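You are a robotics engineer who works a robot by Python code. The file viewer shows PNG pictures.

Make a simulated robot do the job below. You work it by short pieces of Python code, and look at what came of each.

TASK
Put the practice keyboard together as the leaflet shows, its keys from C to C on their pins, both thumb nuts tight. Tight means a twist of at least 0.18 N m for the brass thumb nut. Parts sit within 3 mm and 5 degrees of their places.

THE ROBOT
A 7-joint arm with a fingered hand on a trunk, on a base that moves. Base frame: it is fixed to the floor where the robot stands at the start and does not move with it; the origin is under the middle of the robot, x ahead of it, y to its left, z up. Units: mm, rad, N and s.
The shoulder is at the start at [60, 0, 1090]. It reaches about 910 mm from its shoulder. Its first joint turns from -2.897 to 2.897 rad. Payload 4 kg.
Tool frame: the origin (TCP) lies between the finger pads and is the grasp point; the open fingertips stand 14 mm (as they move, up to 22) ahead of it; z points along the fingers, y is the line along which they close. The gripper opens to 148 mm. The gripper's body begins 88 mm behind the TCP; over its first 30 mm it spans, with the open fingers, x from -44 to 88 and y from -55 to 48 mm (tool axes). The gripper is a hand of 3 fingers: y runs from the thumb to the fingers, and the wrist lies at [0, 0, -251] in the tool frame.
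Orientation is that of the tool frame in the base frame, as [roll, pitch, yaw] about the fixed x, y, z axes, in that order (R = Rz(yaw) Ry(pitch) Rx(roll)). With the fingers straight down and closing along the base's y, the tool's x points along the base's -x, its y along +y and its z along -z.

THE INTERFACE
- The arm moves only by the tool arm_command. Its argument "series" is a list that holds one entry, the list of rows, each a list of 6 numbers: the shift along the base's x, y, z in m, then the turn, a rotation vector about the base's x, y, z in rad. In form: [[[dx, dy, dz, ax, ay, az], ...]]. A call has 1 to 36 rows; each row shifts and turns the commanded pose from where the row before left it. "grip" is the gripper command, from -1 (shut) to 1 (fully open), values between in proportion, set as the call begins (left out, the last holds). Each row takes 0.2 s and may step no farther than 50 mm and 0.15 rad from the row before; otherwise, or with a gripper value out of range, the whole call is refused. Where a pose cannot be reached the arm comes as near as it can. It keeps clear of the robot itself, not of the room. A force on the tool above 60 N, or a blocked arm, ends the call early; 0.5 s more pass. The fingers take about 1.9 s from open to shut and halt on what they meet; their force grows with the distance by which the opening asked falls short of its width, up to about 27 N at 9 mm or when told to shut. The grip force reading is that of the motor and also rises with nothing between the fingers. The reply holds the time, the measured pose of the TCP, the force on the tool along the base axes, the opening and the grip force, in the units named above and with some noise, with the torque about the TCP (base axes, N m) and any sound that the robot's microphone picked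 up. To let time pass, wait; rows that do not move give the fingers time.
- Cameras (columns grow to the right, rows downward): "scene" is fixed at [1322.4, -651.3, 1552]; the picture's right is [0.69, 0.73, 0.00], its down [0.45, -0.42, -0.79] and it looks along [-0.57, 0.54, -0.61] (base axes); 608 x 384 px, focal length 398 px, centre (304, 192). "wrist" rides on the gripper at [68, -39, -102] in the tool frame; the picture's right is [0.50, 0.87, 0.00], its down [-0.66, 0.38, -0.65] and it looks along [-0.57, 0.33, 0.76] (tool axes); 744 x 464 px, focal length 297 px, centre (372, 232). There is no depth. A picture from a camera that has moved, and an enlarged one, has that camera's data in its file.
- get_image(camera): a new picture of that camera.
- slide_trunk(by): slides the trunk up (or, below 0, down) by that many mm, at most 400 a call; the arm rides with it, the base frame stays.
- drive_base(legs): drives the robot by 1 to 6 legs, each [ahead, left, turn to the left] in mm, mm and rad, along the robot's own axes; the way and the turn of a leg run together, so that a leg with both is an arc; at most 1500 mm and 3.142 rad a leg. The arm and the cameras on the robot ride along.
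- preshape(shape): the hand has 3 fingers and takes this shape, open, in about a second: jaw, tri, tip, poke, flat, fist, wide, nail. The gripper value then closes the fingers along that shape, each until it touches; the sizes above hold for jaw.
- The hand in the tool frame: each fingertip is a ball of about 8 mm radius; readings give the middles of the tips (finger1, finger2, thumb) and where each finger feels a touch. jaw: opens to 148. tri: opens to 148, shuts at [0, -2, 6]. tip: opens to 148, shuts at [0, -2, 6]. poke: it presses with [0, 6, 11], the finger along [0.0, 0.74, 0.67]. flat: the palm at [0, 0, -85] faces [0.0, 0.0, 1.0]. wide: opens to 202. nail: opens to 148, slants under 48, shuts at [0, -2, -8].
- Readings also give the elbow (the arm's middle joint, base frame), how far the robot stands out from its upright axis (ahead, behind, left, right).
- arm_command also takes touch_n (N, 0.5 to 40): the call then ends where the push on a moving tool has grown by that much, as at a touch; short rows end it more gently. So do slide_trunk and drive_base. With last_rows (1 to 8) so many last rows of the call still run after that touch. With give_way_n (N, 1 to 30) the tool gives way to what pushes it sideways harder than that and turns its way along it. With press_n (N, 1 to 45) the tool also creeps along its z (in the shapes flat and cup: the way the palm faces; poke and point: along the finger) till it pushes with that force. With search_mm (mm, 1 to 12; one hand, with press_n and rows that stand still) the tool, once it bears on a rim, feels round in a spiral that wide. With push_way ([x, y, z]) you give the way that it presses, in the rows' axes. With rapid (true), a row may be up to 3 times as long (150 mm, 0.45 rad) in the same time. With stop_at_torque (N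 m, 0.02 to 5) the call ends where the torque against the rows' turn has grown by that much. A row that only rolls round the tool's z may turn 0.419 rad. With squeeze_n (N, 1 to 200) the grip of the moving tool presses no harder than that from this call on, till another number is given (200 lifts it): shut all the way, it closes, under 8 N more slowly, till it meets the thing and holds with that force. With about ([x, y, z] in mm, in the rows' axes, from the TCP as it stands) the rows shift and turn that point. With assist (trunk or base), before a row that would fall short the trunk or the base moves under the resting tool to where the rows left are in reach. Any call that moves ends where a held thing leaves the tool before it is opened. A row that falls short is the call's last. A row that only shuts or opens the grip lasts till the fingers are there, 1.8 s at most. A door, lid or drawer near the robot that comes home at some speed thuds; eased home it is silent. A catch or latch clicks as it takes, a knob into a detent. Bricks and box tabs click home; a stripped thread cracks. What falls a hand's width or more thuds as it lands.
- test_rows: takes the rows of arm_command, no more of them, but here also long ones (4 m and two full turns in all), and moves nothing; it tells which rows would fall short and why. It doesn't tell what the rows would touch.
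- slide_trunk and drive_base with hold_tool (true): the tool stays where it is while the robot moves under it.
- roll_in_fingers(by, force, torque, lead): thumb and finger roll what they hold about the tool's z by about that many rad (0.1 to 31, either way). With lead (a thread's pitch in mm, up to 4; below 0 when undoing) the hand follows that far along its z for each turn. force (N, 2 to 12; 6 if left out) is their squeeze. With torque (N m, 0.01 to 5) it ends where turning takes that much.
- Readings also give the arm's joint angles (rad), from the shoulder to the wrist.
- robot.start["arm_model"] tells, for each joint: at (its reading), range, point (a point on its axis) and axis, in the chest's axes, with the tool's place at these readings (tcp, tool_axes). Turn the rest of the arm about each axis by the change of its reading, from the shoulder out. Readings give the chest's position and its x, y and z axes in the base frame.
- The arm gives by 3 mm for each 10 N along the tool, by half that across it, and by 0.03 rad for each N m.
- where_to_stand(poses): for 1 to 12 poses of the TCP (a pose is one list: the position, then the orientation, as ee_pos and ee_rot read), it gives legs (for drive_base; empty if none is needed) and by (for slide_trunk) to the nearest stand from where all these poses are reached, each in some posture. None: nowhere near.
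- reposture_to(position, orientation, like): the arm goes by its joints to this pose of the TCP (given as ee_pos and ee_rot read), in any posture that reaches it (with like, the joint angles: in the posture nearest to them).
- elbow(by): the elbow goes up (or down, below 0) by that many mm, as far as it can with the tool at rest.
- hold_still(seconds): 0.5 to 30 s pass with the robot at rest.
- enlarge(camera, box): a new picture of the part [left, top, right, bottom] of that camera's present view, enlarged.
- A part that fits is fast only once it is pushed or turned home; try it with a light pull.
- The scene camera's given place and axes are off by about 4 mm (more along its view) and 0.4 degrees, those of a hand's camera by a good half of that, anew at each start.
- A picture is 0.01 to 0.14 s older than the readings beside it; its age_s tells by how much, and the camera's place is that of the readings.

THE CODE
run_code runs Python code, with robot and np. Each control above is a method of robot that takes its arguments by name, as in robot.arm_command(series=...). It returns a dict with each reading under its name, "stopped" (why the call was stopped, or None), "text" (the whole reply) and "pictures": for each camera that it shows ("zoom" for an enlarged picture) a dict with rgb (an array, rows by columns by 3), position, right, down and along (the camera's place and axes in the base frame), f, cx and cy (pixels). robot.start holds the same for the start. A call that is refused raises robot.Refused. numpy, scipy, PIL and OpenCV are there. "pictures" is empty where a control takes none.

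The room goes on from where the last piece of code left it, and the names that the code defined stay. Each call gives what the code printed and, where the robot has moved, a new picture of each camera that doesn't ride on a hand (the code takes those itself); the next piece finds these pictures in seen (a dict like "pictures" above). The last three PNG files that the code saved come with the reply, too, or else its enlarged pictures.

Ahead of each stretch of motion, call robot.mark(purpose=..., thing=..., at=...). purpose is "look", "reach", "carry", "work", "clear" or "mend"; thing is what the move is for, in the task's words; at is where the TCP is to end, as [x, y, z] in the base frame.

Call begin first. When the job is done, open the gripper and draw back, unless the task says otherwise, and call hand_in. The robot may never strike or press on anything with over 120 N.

Request:
begin()

```text
The code runs in /workdir/runs/start0.
t: 0.0
ee_pos: [383.3, 98.2, 1114.6]
ee_rot: [3.14, 0.002, -3.141]
wrist_force: [-0.4, -0.1, 0.6]
moment: [0.01, 0.01, 0.0]
width: 147.9
gripper_force: 0.0
shape: jaw
fingertips: [[70.8, 41.0, 5.2], [-71.0, 41.6, 6.7], [0.1, -81.8, 6.1]]
joint angles: [-0.227, -0.052, 0.063, 1.93, 0.003, 1.262, -1.281]
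elbow: [78.3, 8.6, 1433.6]
trunk travel left (down, up): [-525.0, 65.0]
robot x, y, heading: [-0.3, 0.8, 0.003]
stands out: [467.0, 285.0, 334.0, 261.0]
chest position: [0.8, -0.5, 1089.5]
chest axes: [[1.0, 0.0, 0.0], [0.0, 1.0, -0.0001], [0.0, 0.0001, 1.0]]
at 0 s; pictures: scene
```

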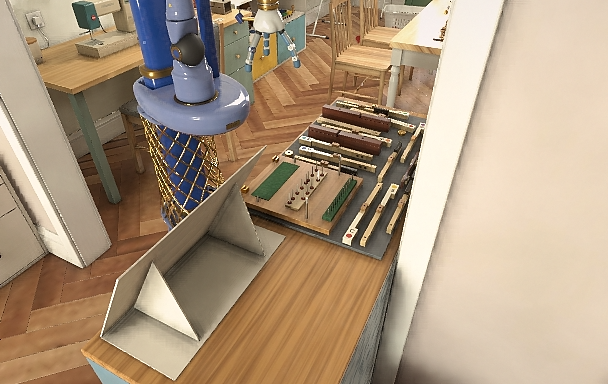

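```python
import numpy as np, json
from PIL import Image
print(robot.start.keys())
print(robot.start['arm_model'])
def save(p,name,scale=1):
    im=Image.fromarray(np.asarray(p['rgb']).astype(np.uint8))
    if scale!=1: im=im.resize((int(im.width*scale),int(im.height*scale)),Image.LANCZOS)
    im.save(name)
r=robot.get_image(camera='wrist'); w0=r['pictures']['wrist']; save(w0,'w0.png',1.5)
print({k:v for k,v in w0.items() if k!='rgb'})
r=robot.enlarge(camera='scene',box=[230,85,440,265]); z=r['pictures']['zoom']; save(z,'z0.png'); print(z['rgb'].shape)
print({k:v for k,v in z.items() if k!='rgb'})
print(r['text'])
```

```text
dict_keys(['stopped', 'text', 't', 'ee_pos', 'ee_rot', 'wrist_force', 'moment', 'width', 'gripper_force', 'shape', 'fingertips', 'joint angles', 'elbow', 'trunk travel left (down, up)', 'robot x, y, heading', 'stands out', 'chest position', 'chest axes', 'pictures', 'arm_model'])
{'at': [-0.22689, -0.05271, 0.06318, 1.93086, 0.00297, 1.26257, -1.28125], 'range': [[-2.86234, 2.86234], [-1.46608, 2.05949], [-2.56563, 2.56563], [0.03491, 2.56563], [-2.86234, 2.86234], [-2.00713, 2.00713], [-3.00197, 3.00197]], 'point': [[60.0, -0.1, -161.7], [60.0, -0.1, 0.2], [54.8, -1.3, 101.0], [77.7, 6.3, 338.2], [182.8, 37.7, 341.7], [383.7, 97.4, 275.2], [383.7, 97.4, 205.2]], 'axis': [[0.0, 0.0001, -1.0], [-0.225, 0.9744, 0.0001], [-0.0513, -0.0119, 0.9986], [-0.2859, 0.9583, -0.0032], [0.9136, 0.2716, -0.3027], [-0.285, 0.9585, -0.0003], [0.0007, -0.0001, -1.0]], 'slides': [False, False, False, False, False, False, False], 'tcp': [383.8, 97.4, 24.5], 'tool_axes': [[-1.0, 0.0006, -0.0007], [0.0006, 1.0, -0.0001], [0.0007, -0.0001, -1.0]]}
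{'position': array([ 316.2,   58. , 1217.8]), 'right': array([-5.006e-01,  8.657e-01, -3.000e-04]), 'down': array([0.6542, 0.3785, 0.6548]), 'along': array([ 0.5669,  0.3275, -0.7558]), 'f': 297.3, 'cx': 372.0, 'cy': 232.0, 'age_s': 0.039}
(384, 608, 3)
{'position': array([1322.4, -651.3, 1552. ]), 'right': array([0.6867, 0.727 , 0.    ]), 'down': array([ 0.4462, -0.4215, -0.7894]), 'along': array([-0.5739,  0.5421, -0.6138]), 'f': 849.4, 'cx': 237.9, 'cy': 228.3, 'age_s': 0.125}
2.13 times; it has an f, cx and cy of its own
at 0 s; pictures: w0.png, z0.png
```

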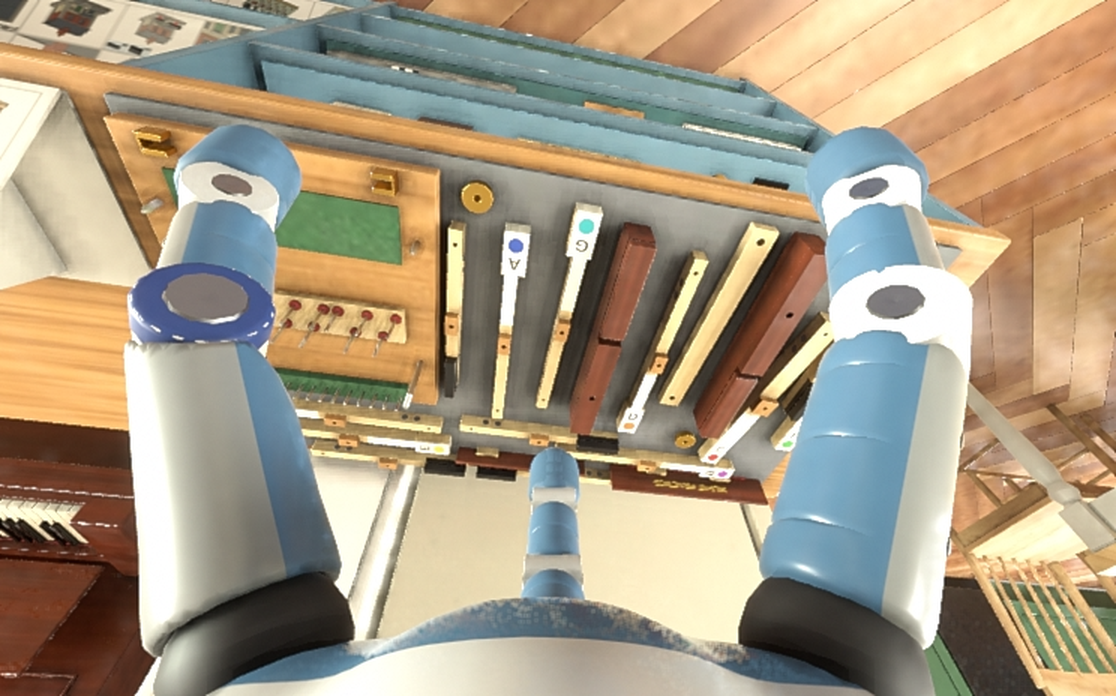

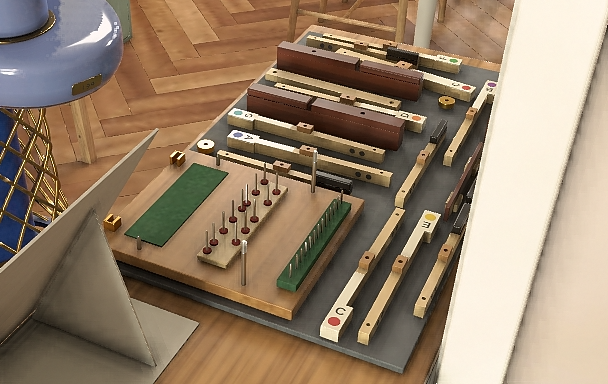

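```python
def zoom(cam,box,name,scale=2):
    r=robot.enlarge(camera=cam,box=box); z=r['pictures']['zoom']; save(z,name,scale); return z
zs1=zoom('scene',[240,145,370,235],'z1.png')
zs2=zoom('scene',[290,90,430,180],'z2.png')
zs3=zoom('scene',[320,165,440,260],'z3.png')
```

```text
at 0 s; pictures: z1.png, z2.png, z3.png
```

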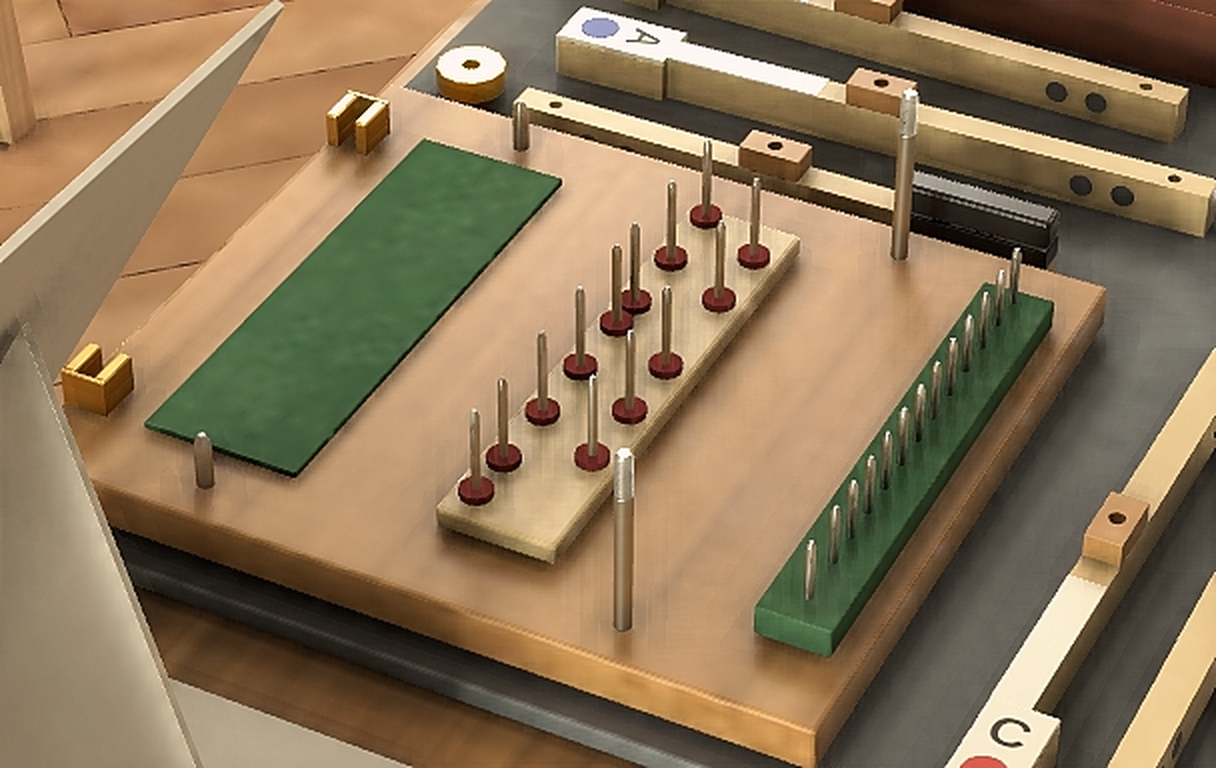

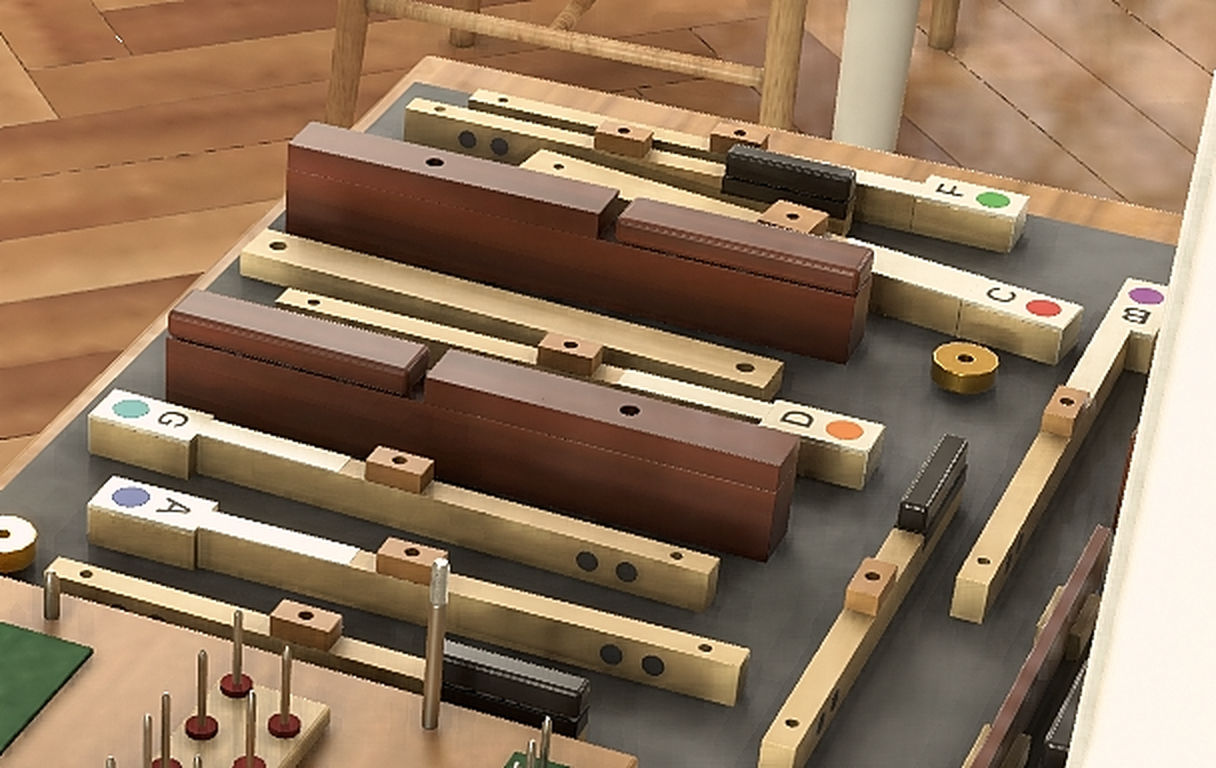

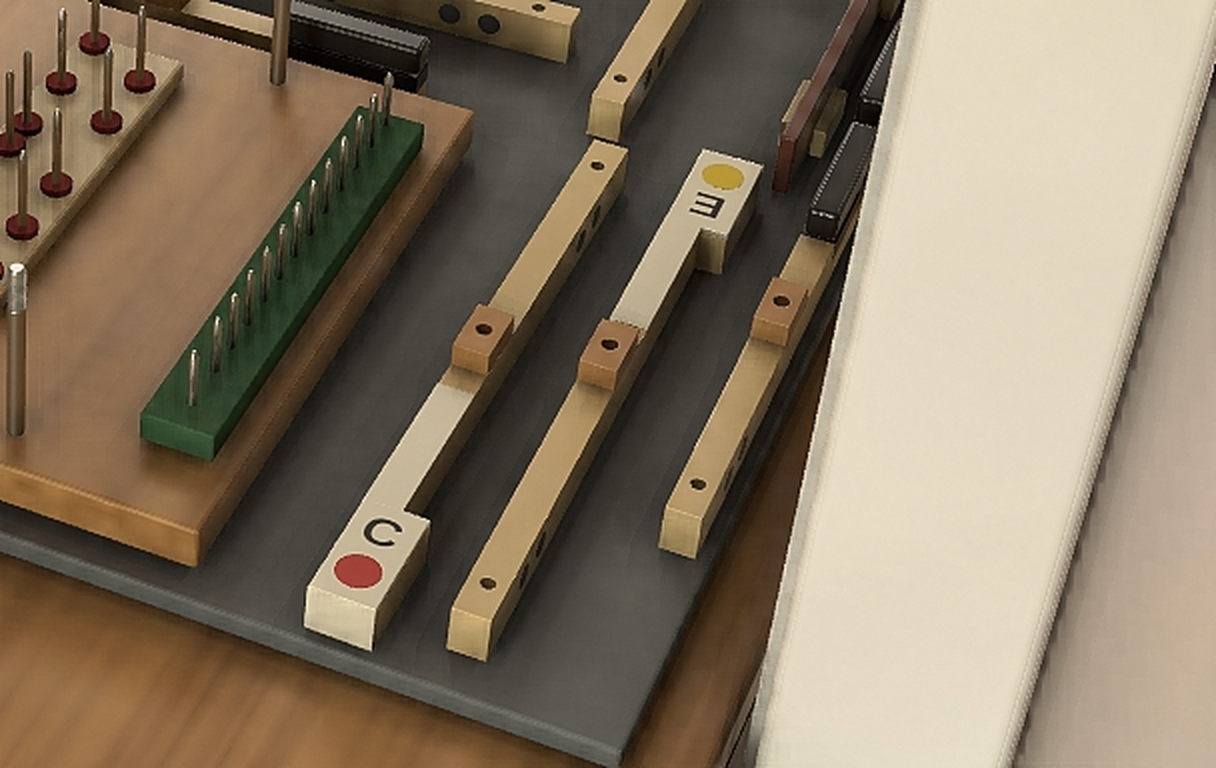

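```python
zw1=zoom('wrist',[60,50,330,300],'z1.png')
zw2=zoom('wrist',[280,100,560,340],'z2.png')
zw3=zoom('wrist',[150,250,530,350],'z3.png')
```

```text
at 0 s; pictures: z1.png, z2.png, z3.png
```

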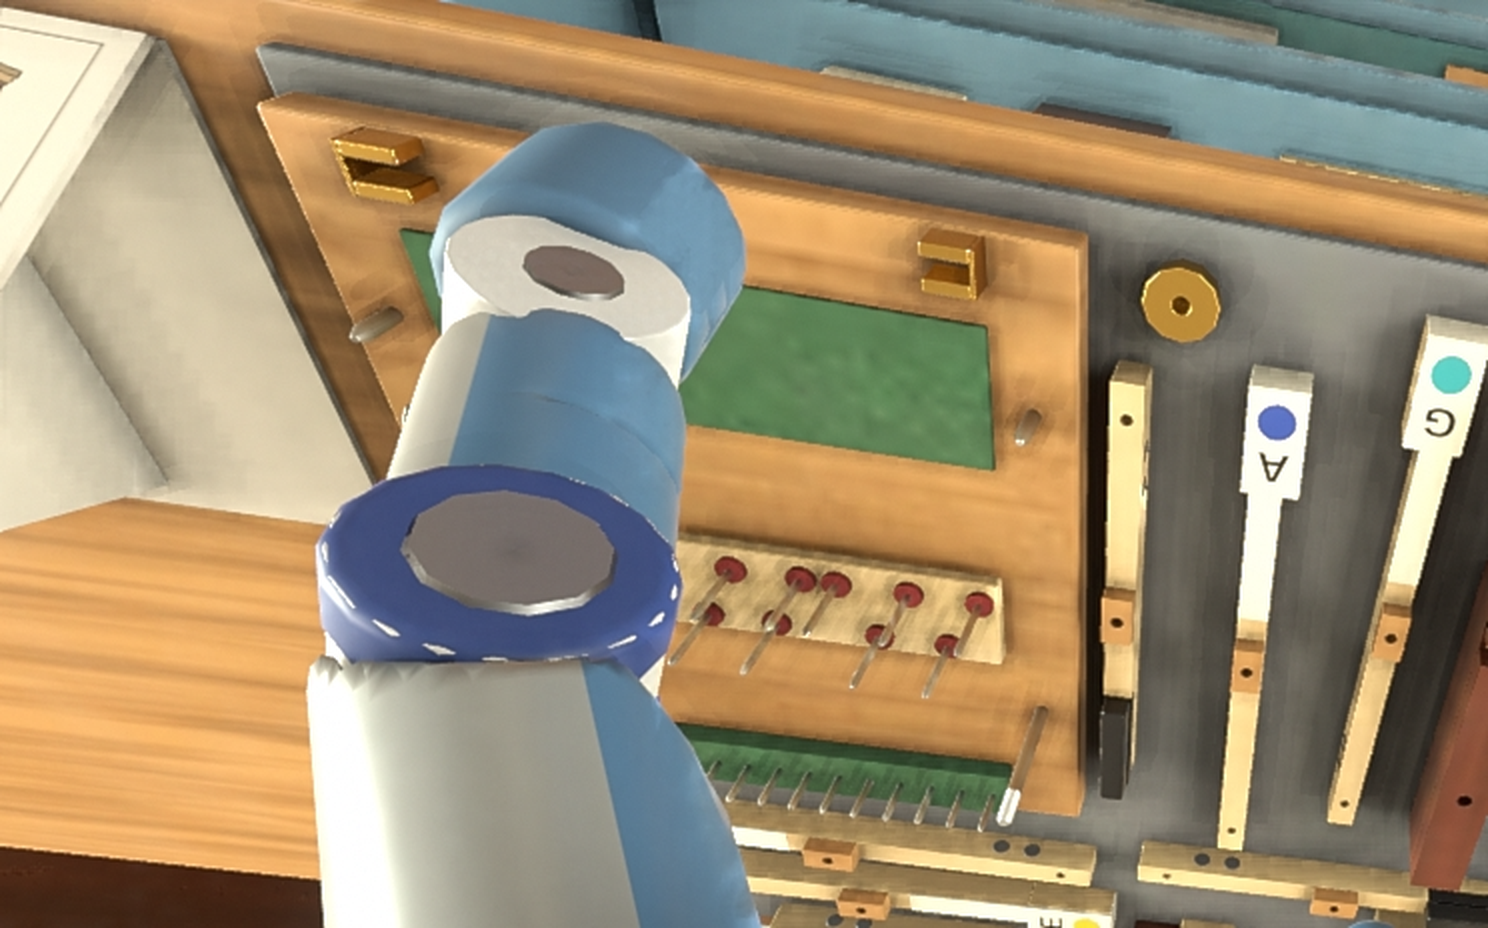

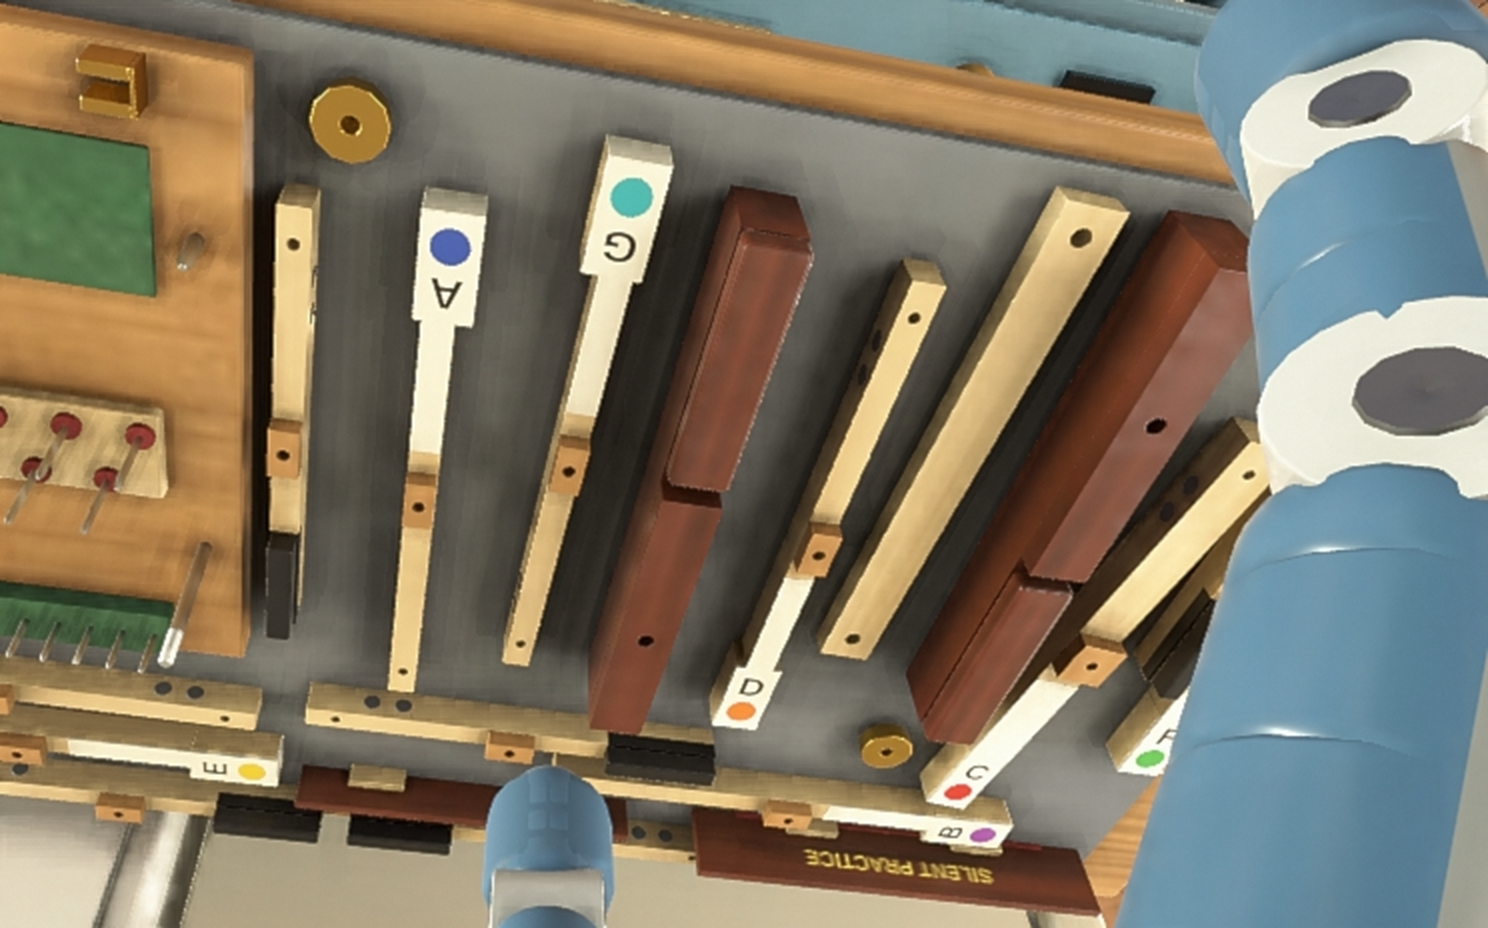

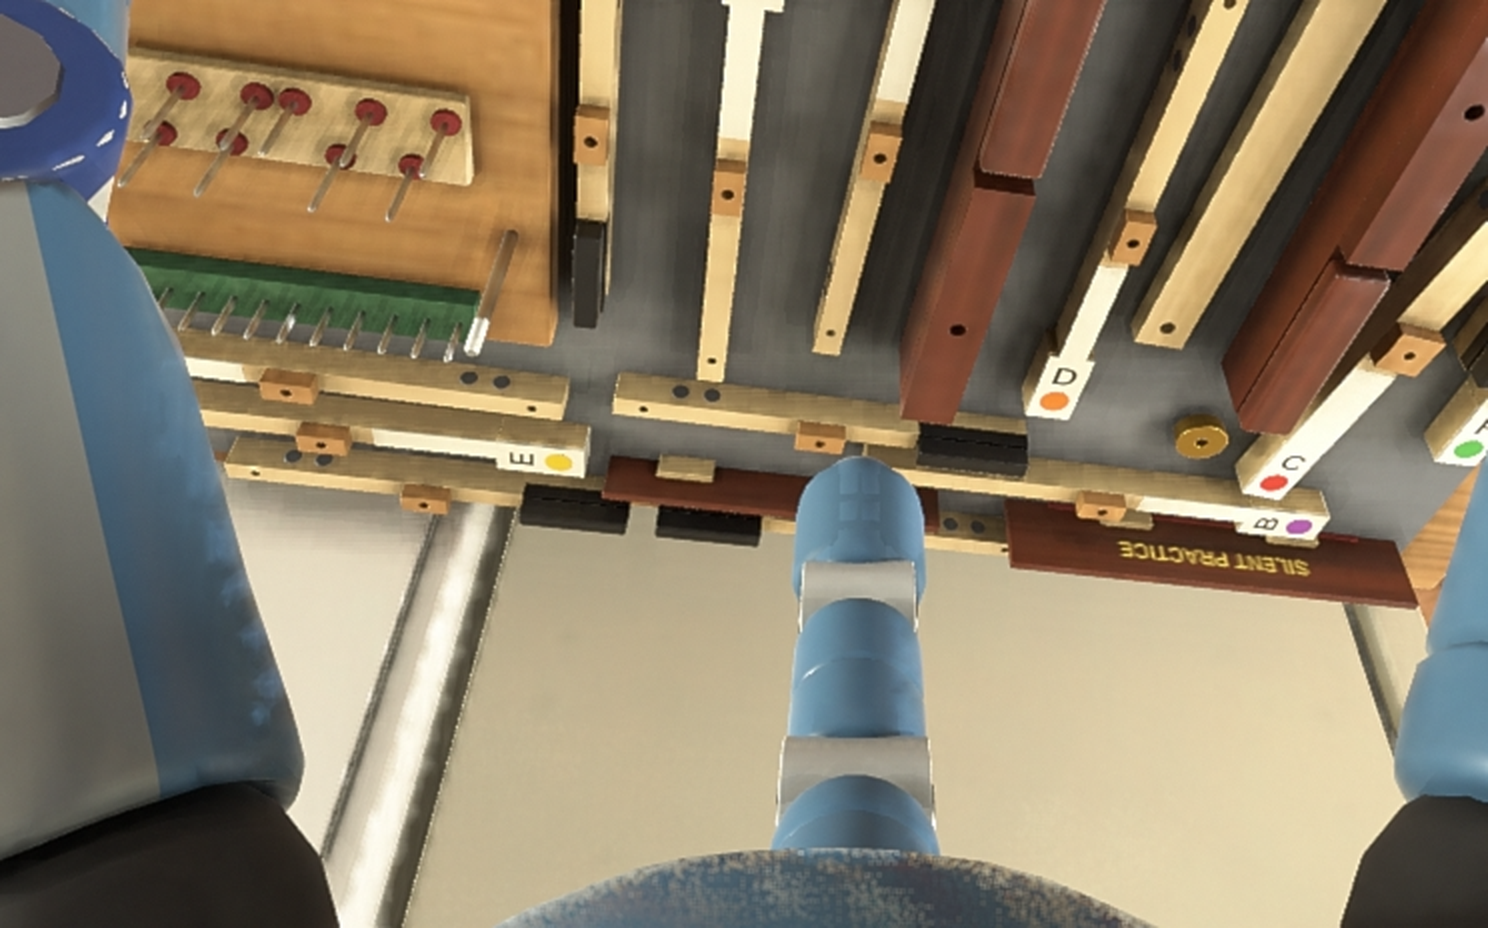

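```python
from scipy.spatial.transform import Rotation as Rot
def ray(p,u,v,s=1):
    # pixel in saved image with scale s
    u=(u+0.5)/s-0.5 if False else u/s; v=v/s
    d=np.array(p['along'])+np.array(p['right'])*(u-p['cx'])/p['f']+np.array(p['down'])*(v-p['cy'])/p['f']
    return np.array(p['position'],float), d/np.linalg.norm(d)
def onz(p,u,v,z,s=1):
    o,d=ray(p,u,v,s); return o+d*(z-o[2])/d[2]
def tri(*rays):
    A=np.zeros((3,3));b=np.zeros(3)
    for o,d in rays:
        M=np.eye(3)-np.outer(d,d);A+=M;b+=M@o
    x=np.linalg.solve(A,b)
    return x,[round(float(np.linalg.norm(np.cross(x-o,d))),1) for o,d in rays]
def proj(p,X):
    X=np.atleast_2d(X)-np.array(p['position'])
    zc=X@np.array(p['along'])
    return np.stack([p['cx']+p['f']*(X@np.array(p['right']))/zc,p['cy']+p['f']*(X@np.array(p['down']))/zc],1)
np.set_printoptions(precision=2,suppress=True,linewidth=160)
pairs={'nut1':((471,64),(1181,305)),'dowelL_base':((521,148),(1033,420)),'studL_base':((900,257),(1041,713)),'studL_top':((910,92),(1007,820)),
 'A dot':((600,27),(1277,423)),'pinL':((705,215),(979,604)),'dowelR_base':((205,485),(392,320)),'corner':((1105,288),(1079,815))}
for k,(a,b) in pairs.items():
    print(k,tri(ray(zs1,*a,2),ray(zw1,*b,2)))
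s0=robot.start['pictures']['scene']
for n,uv in {'base1':(286,237),'base2':(175,380),'base3':(101,337),'tab':(82,351),'tab2':(395,255)}.items():
    print(n,onz(s0,*uv,850))
zs4=zoom('scene',[70,130,310,384],'z1.png')
```

```text
nut1 (array([480.67,  74.96, 852.31]), [0.7, 0.7])
dowelL_base (array([543.44,  44.88, 858.  ]), [0.1, 0.1])
studL_base (array([684.24,  95.64, 855.85]), [1.5, 1.5])
studL_top (array([681.63,  97.06, 922.04]), [2.5, 2.5])
A dot (array([501.65, 122.59, 857.74]), [1.4, 1.4])
pinL (array([628.69,  53.68, 866.06]), [1.3, 1.3])
dowelR_base (array([ 616.76, -157.54,  855.33]), [2.1, 2.1])
corner (array([744.27, 135.08, 853.53]), [2.4, 2.4])
base1 [ 768.68 -190.36  850.  ]
base2 [ 905.61 -574.74  850.  ]
base3 [ 729.26 -637.28  850.  ]
tab [ 734.07 -675.11  850.  ]
tab2 [993.23 -41.61 850.  ]
at 0 s; pictures: z1.png
```

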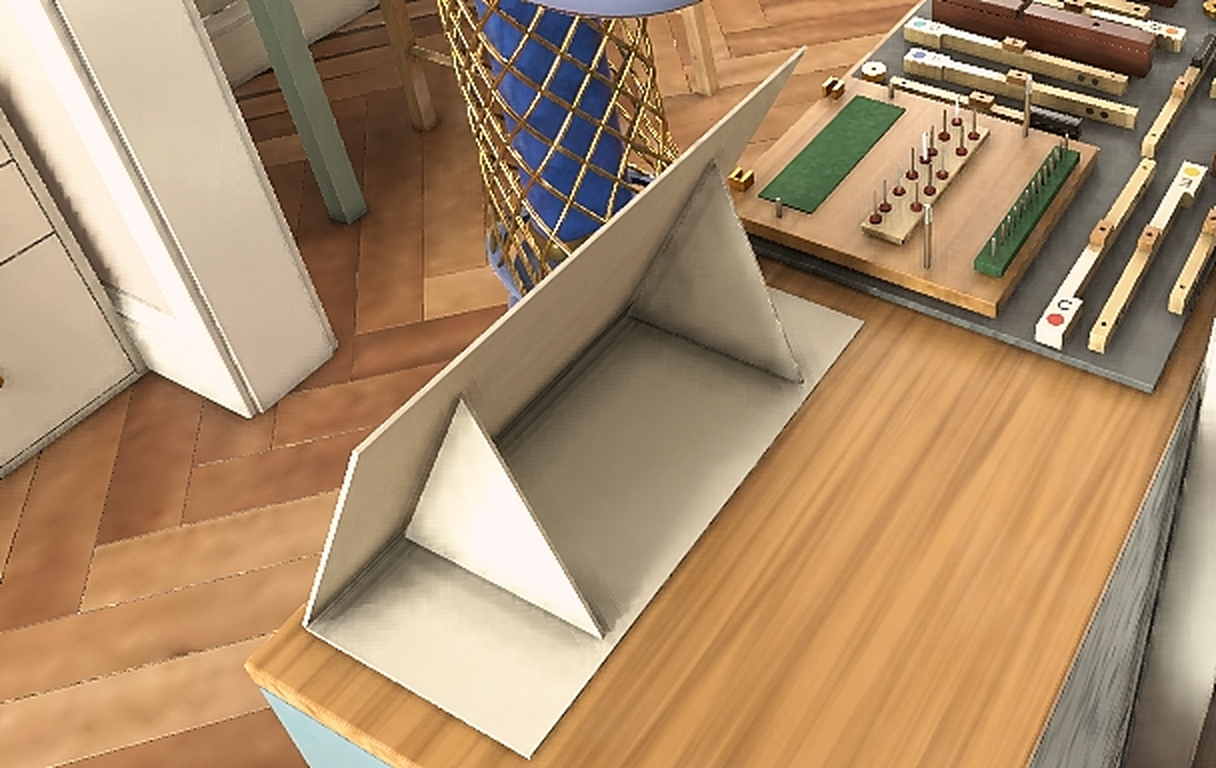

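```python
b1=onz(zs4,862,322,836,2);b2=onz(zs4,531,757,836,2);b3=onz(zs4,305,625,836,2)
print(b1,b2,b3, np.degrees(np.arctan2(*(b2-b3)[1::-1])),np.degrees(np.arctan2(*(b1-b2)[1::-1])))
vv=(b1-b2)/np.linalg.norm(b1-b2)
def onplane(p,u,v,P0,n,s=1):
    o,d=ray(p,u,v,s); return o+d*((P0-o)@n)/(d@n)
t1=onplane(zs4,355,452,b3,vv,2);t2=onplane(zs4,804,47,b1,vv,2)
print(t1,t2)
for n,uv in {'t1':(245,665),'t2':(1030,766),'t3':(1200,385),'mat':(1152,389)}.items(): print(n,onz(zs4,*uv,835,2))
for n,uv in {'far corner':(428,58),'far edge':(1170,213),'mat corner':(415,83)}.items(): print(n,onz(zs2,*uv,835,2))
for n,uv in {'front1':(250,0),'front2':(1480,265),'front3':(660,40)}.items(): print(n,onz(zw1,*uv,835,2))
print(robot.test_rows(series=[[[0.0,-0.40,0.03,0,0,-0.75]]])['text'])
```

```text
[ 754.7  -181.71  836.  ] [ 898.7  -572.76  836.  ] [ 716.64 -636.96  836.  ] 19.42330878448532 110.2160019092505
[ 851.95 -587.13 1087.65] [ 717.84 -195.29 1095.94]
t1 [ 717.95 -676.2   835.  ]
t2 [1108.51 -357.87  835.  ]
t3 [993.96 -31.6  835.  ]
mat [970.22 -62.98 835.  ]
far corner [275.86 540.66 835.  ]
far edge [622.48 664.55 835.  ]
mat corner [291.06 514.8  835.  ]
front1 [ 541.09 -203.94  835.  ]
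front2 [422.87 159.3  835.  ]
front3 [490.95 -96.07 835.  ]
every row is in reach
fingertips at the last pose, as now bent (base frame): [[360.0, -224.0, 1138.0], [464.0, -321.0, 1138.0], [328.0, -363.0, 1138.0]]
at 0 s; pictures: scene
```

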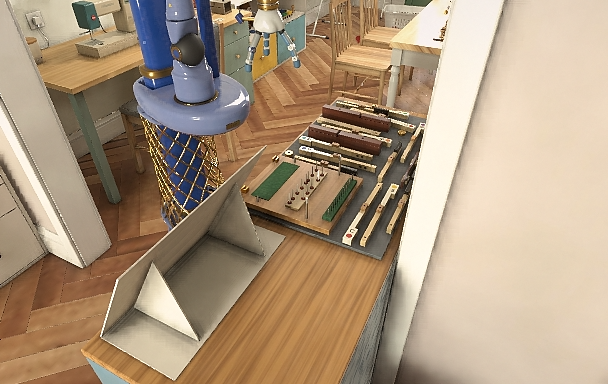

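```python
S={'r':robot.start}
def Rm(rpy): return Rot.from_euler('xyz',rpy).as_matrix()
def cur(): r=S['r']; return np.array(r['ee_pos'],float),Rm(r['ee_rot'])
def brief(r):
    print('t',r['t'],'pos',r['ee_pos'],'rot',r['ee_rot'],'F',r['wrist_force'],'M',r['moment'],'w',r['width'],'gf',r['gripper_force'],'stop',r['stopped'])
def Rz(a): return Rot.from_euler('z',a,degrees=True).as_matrix()
R0=np.diag([-1.,1,-1])
def rows_to(p0,Ra,p1,Rb,step=45,astep=0.135,ease=True,nmin=1):
    dp=np.array(p1,float)-p0; rv=Rot.from_matrix(Rb@Ra.T).as_rotvec()
    n=max(nmin,int(np.ceil(max(np.linalg.norm(dp)/step,np.linalg.norm(rv)/astep))))
    w=np.ones(n)
    if ease and n>=3:
        w=np.ones(n+1); w[0]=w[-1]=0.5
    w=w/w.sum()
    return [list(np.r_[dp*k/1000,rv*k]) for k in w]
def cmd(rows,**kw):
    r=robot.arm_command(series=[[[float(x) for x in row] for row in rows]],**kw); S['r']=r; brief(r); return r
p0,Ra=cur()
hd=np.radians(-12)
axis=np.array([-np.sin(hd),np.cos(hd),0])
Rb=Rot.from_rotvec(-axis*np.radians(22)).as_matrix()@Rz(-42)@R0
p1=np.array([450,-330,1130.])
rows=rows_to(p0,Ra,p1,Rb)
print(robot.test_rows(series=[rows])['text'])
robot.mark(purpose='look',thing='leaflet',at=list(p1))
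r=cmd(rows); print(r['text'])
r=robot.get_image(camera='wrist'); w1=r['pictures']['wrist']; save(w1,'w1.png',1.5)
print(proj(w1,[[573,-246,836],[717,-637,836],[718,-195,1093],[852,-587,1090]]))
```

```text
every row is in reach
fingertips at the last pose, as now bent (base frame): [[431.0, -254.0, 1108.0], [527.0, -347.0, 1154.0], [401.0, -392.0, 1109.0]]
t 2.9 pos [446.8, -330.7, 1129.3] rot [2.948, 0.327, 2.378] F [-0.2, 0.0, 0.7] M [0.02, 0.02, -0.02] w 147.9 gf 0.0 stop None
t: 2.9
ee_pos: [446.8, -330.7, 1129.3]
ee_rot: [2.948, 0.327, 2.378]
wrist_force: [-0.2, 0.0, 0.7]
moment: [0.02, 0.02, -0.02]
width: 147.9
gripper_force: 0.0
shape: jaw
fingertips: [[70.8, 41.0, 5.2], [-71.0, 41.6, 6.7], [0.1, -81.8, 6.1]]
joint angles: [0.38, 0.244, -0.517, 1.614, 0.401, 1.04, -1.862]
elbow: [155.8, -60.0, 1410.1]
joints allow a turn about the tool's z of: [5.236, -1.222]
trunk travel left (down, up): [-525.0, 65.0]
robot x, y, heading: [-0.3, 0.8, 0.003]
stands out: [536.0, 285.0, 334.0, 405.0]
chest position: [0.8, -0.6, 1089.5]
chest axes: [[1.0, 0.0, 0.0], [0.0, 1.0, 0.0], [0.0, 0.0, 1.0]]
[[463.59  48.78]
 [242.64 168.37]
 [530.52 288.94]
 [281.83 320.5 ]]
at 3 s; pictures: scene, w1.png
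```

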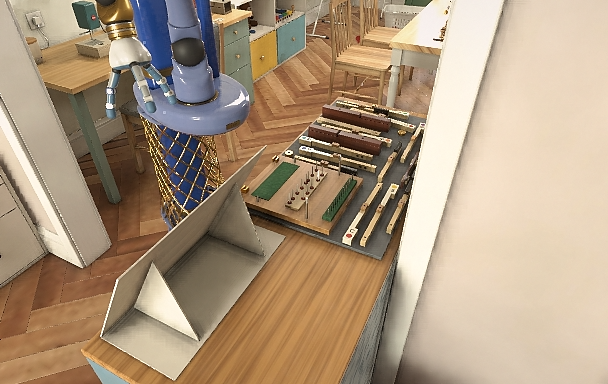

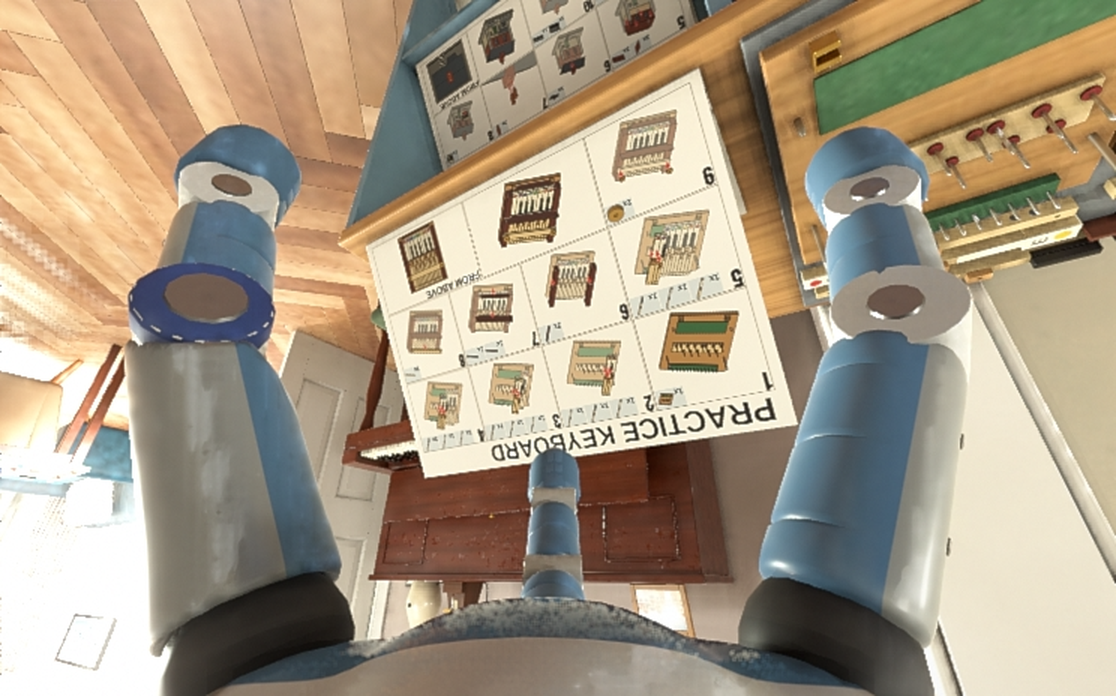

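```python
import cv2
def tiles(cam,box,k=6):
    W,H=(744,464) if cam=='wrist' else (608,384)
    tw,th=W/k,H/k
    nx=max(1,int(np.ceil((box[2]-box[0]-4)/(tw-4)))); ny=max(1,int(np.ceil((box[3]-box[1]-4)/(th-4))))
    out=[]
    for j in range(ny):
        for i in range(nx):
            l=box[0]+(box[2]-box[0]-tw)*(i/(nx-1) if nx>1 else .5); t=box[1]+(box[3]-box[1]-th)*(j/(ny-1) if ny>1 else .5)
            l=min(max(l,0),W-tw); t=min(max(t,0),H-th)
            out.append(robot.enlarge(camera=cam,box=[int(round(l)),int(round(t)),int(round(l))+int(round(tw)),int(round(t))+int(round(th))])['pictures']['zoom'])
    return out
def mosaic(ts,base,box,k=6):
    # image of base-picture box at scale k
    W=int((box[2]-box[0])*k);H=int((box[3]-box[1])*k)
    uu,vv=np.meshgrid((np.arange(W)+.5)/k+box[0],(np.arange(H)+.5)/k+box[1])
    xn=(uu-base['cx'])/base['f'];yn=(vv-base['cy'])/base['f']
    acc=np.zeros((H,W,3));ws=np.zeros((H,W))
    for t in ts:
        mu=(xn*t['f']+t['cx']-.5).astype(np.float32);mv=(yn*t['f']+t['cy']-.5).astype(np.float32)
        h,w=t['rgb'].shape[:2]
        wt=np.clip(np.minimum(np.minimum(mu,w-1-mu),np.minimum(mv,h-1-mv))+0.5,0,12)
        acc+=cv2.remap(np.asarray(t['rgb']).astype(np.float32),mu,mv,cv2.INTER_CUBIC,borderMode=cv2.BORDER_REPLICATE)*wt[...,None];ws+=wt
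    img=np.clip(acc/np.maximum(ws,1e-6)[...,None],0,255).astype(np.uint8)
    p={k_:base[k_] for k_ in('position','right','down','along')}
    p.update(rgb=img,f=base['f']*k,cx=(base['cx']-box[0])*k,cy=(base['cy']-box[1])*k)
    return p
box=[236,40,536,326]
ts=tiles('wrist',box); L=mosaic(ts,w1,box)
src=(np.array([[794,424],[425,477],[366,246],[699,69]])/1.5-box[:2])*6
dst=np.array([[0,0],[2100,0],[2100,1485],[0,1485]])
Hm=cv2.getPerspectiveTransform(src.astype(np.float32),dst.astype(np.float32))
leaf=cv2.warpPerspective(L['rgb'],Hm,(2100,1485),flags=cv2.INTER_CUBIC)
Image.fromarray(leaf).save('leaf.png')
Image.fromarray(leaf[100:1060,:1080]).resize((1512,1344),Image.LANCZOS).save('leafa.png')
Image.fromarray(leaf[100:1060,1020:]).resize((1512,1344),Image.LANCZOS).save('leafb.png')
```

```text
at 3 s; pictures: leafa.png, leafb.png
```

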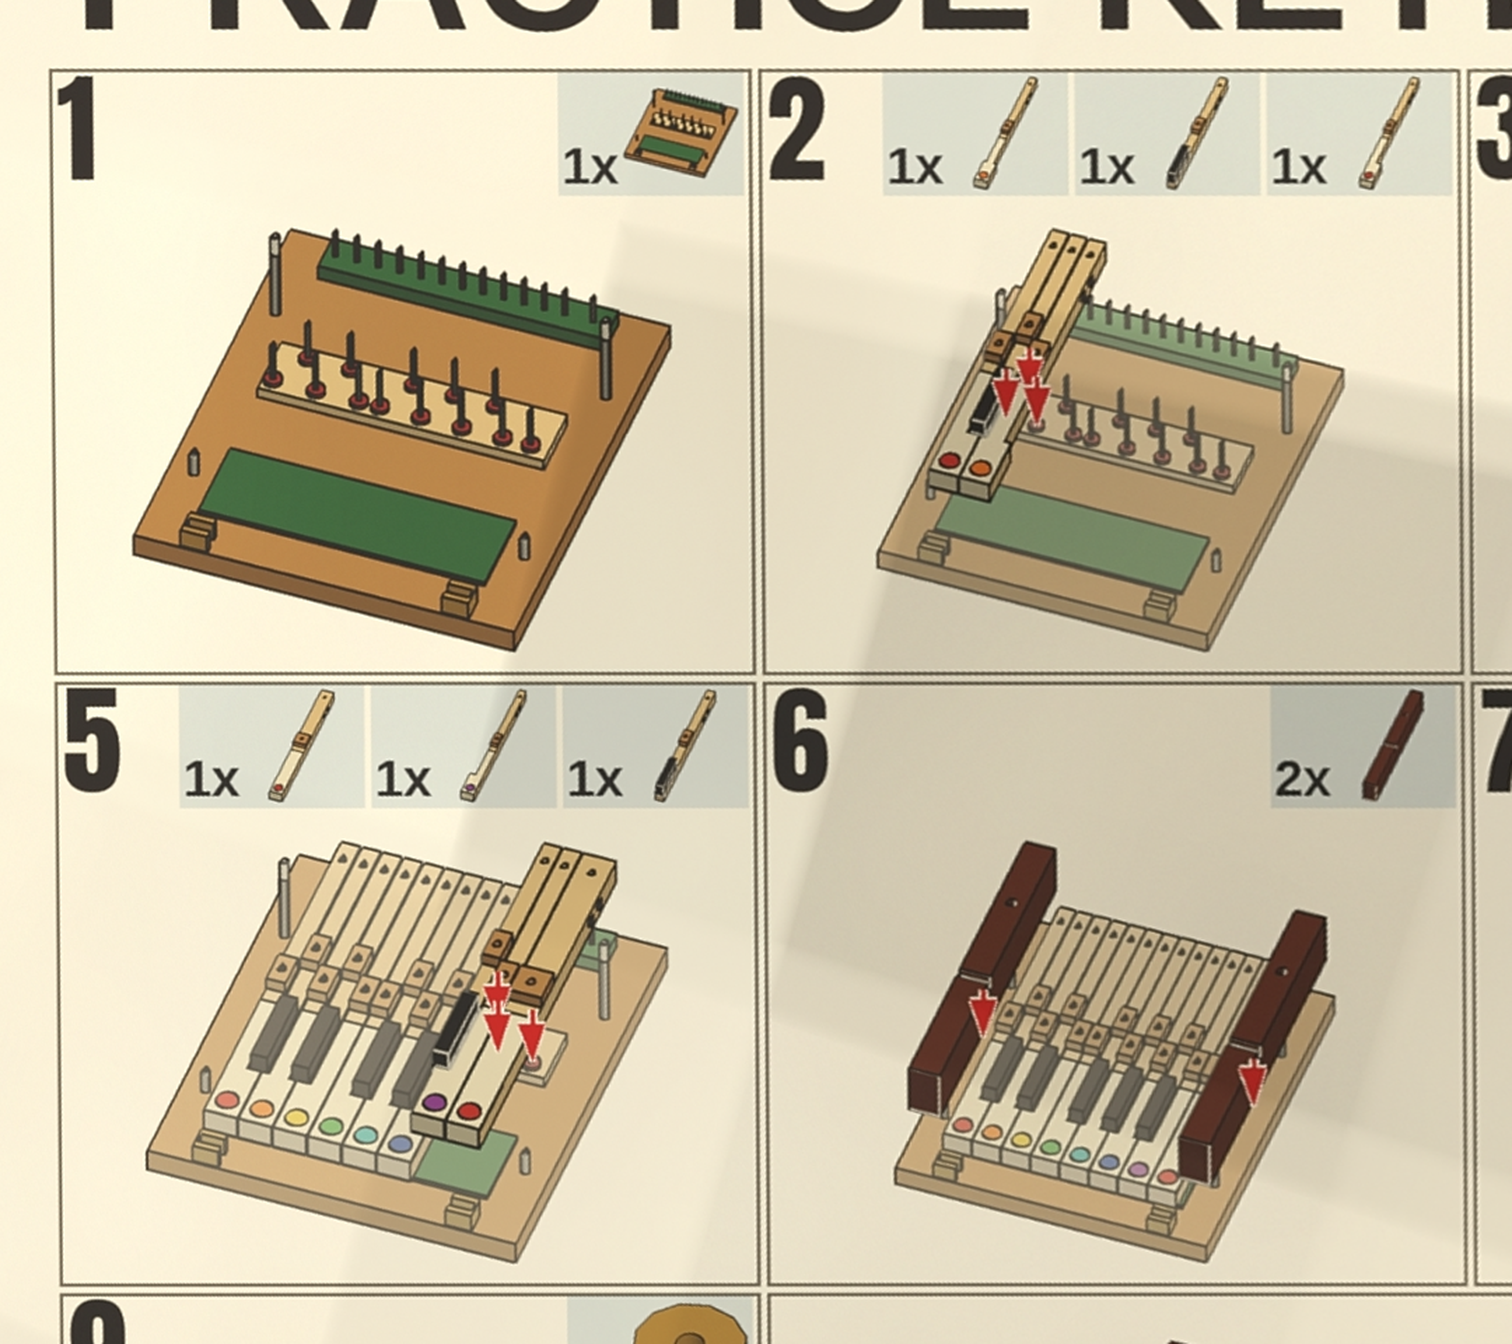

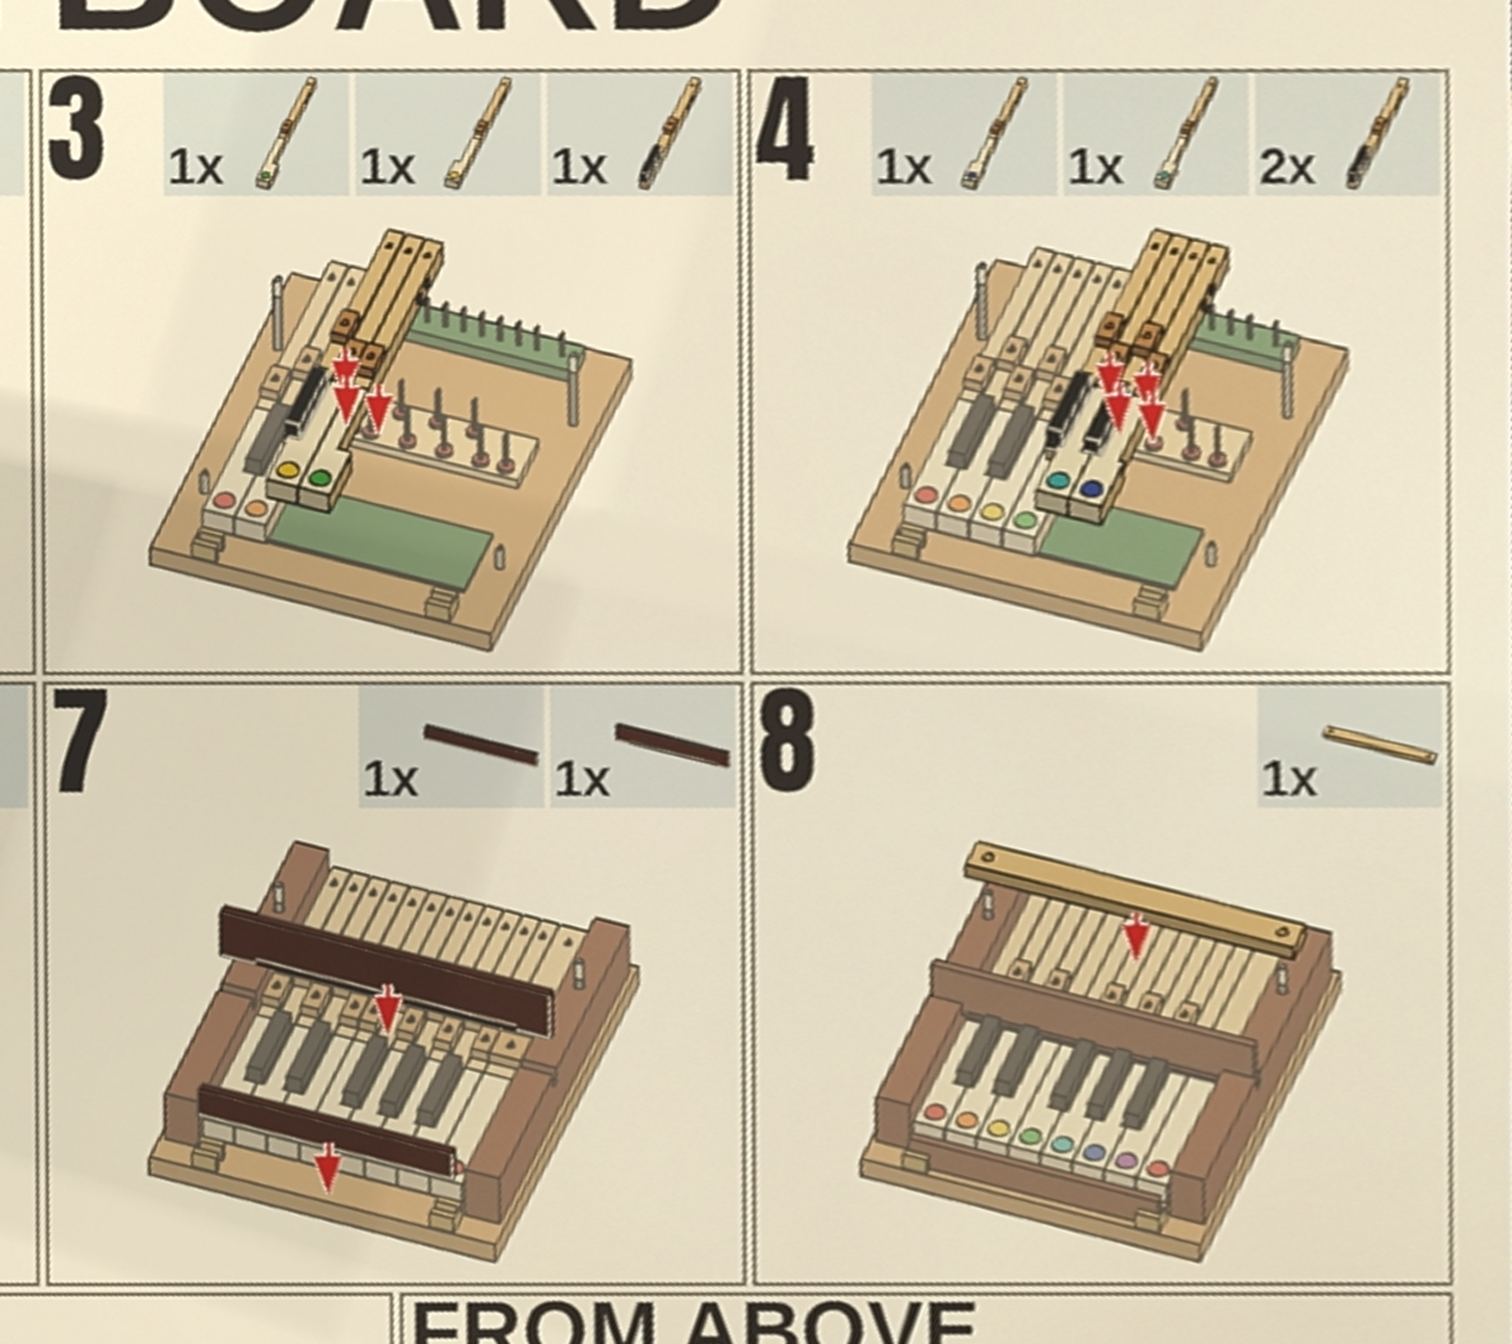

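```python
Image.fromarray(leaf[1000:,:1300]).resize((1950,727),Image.LANCZOS).save('leafc.png')
Image.fromarray(leaf[1000:,1280:]).resize((1640,970),Image.LANCZOS).save('leafd.png')
```

```text
at 3 s; pictures: leafc.png, leafd.png
```

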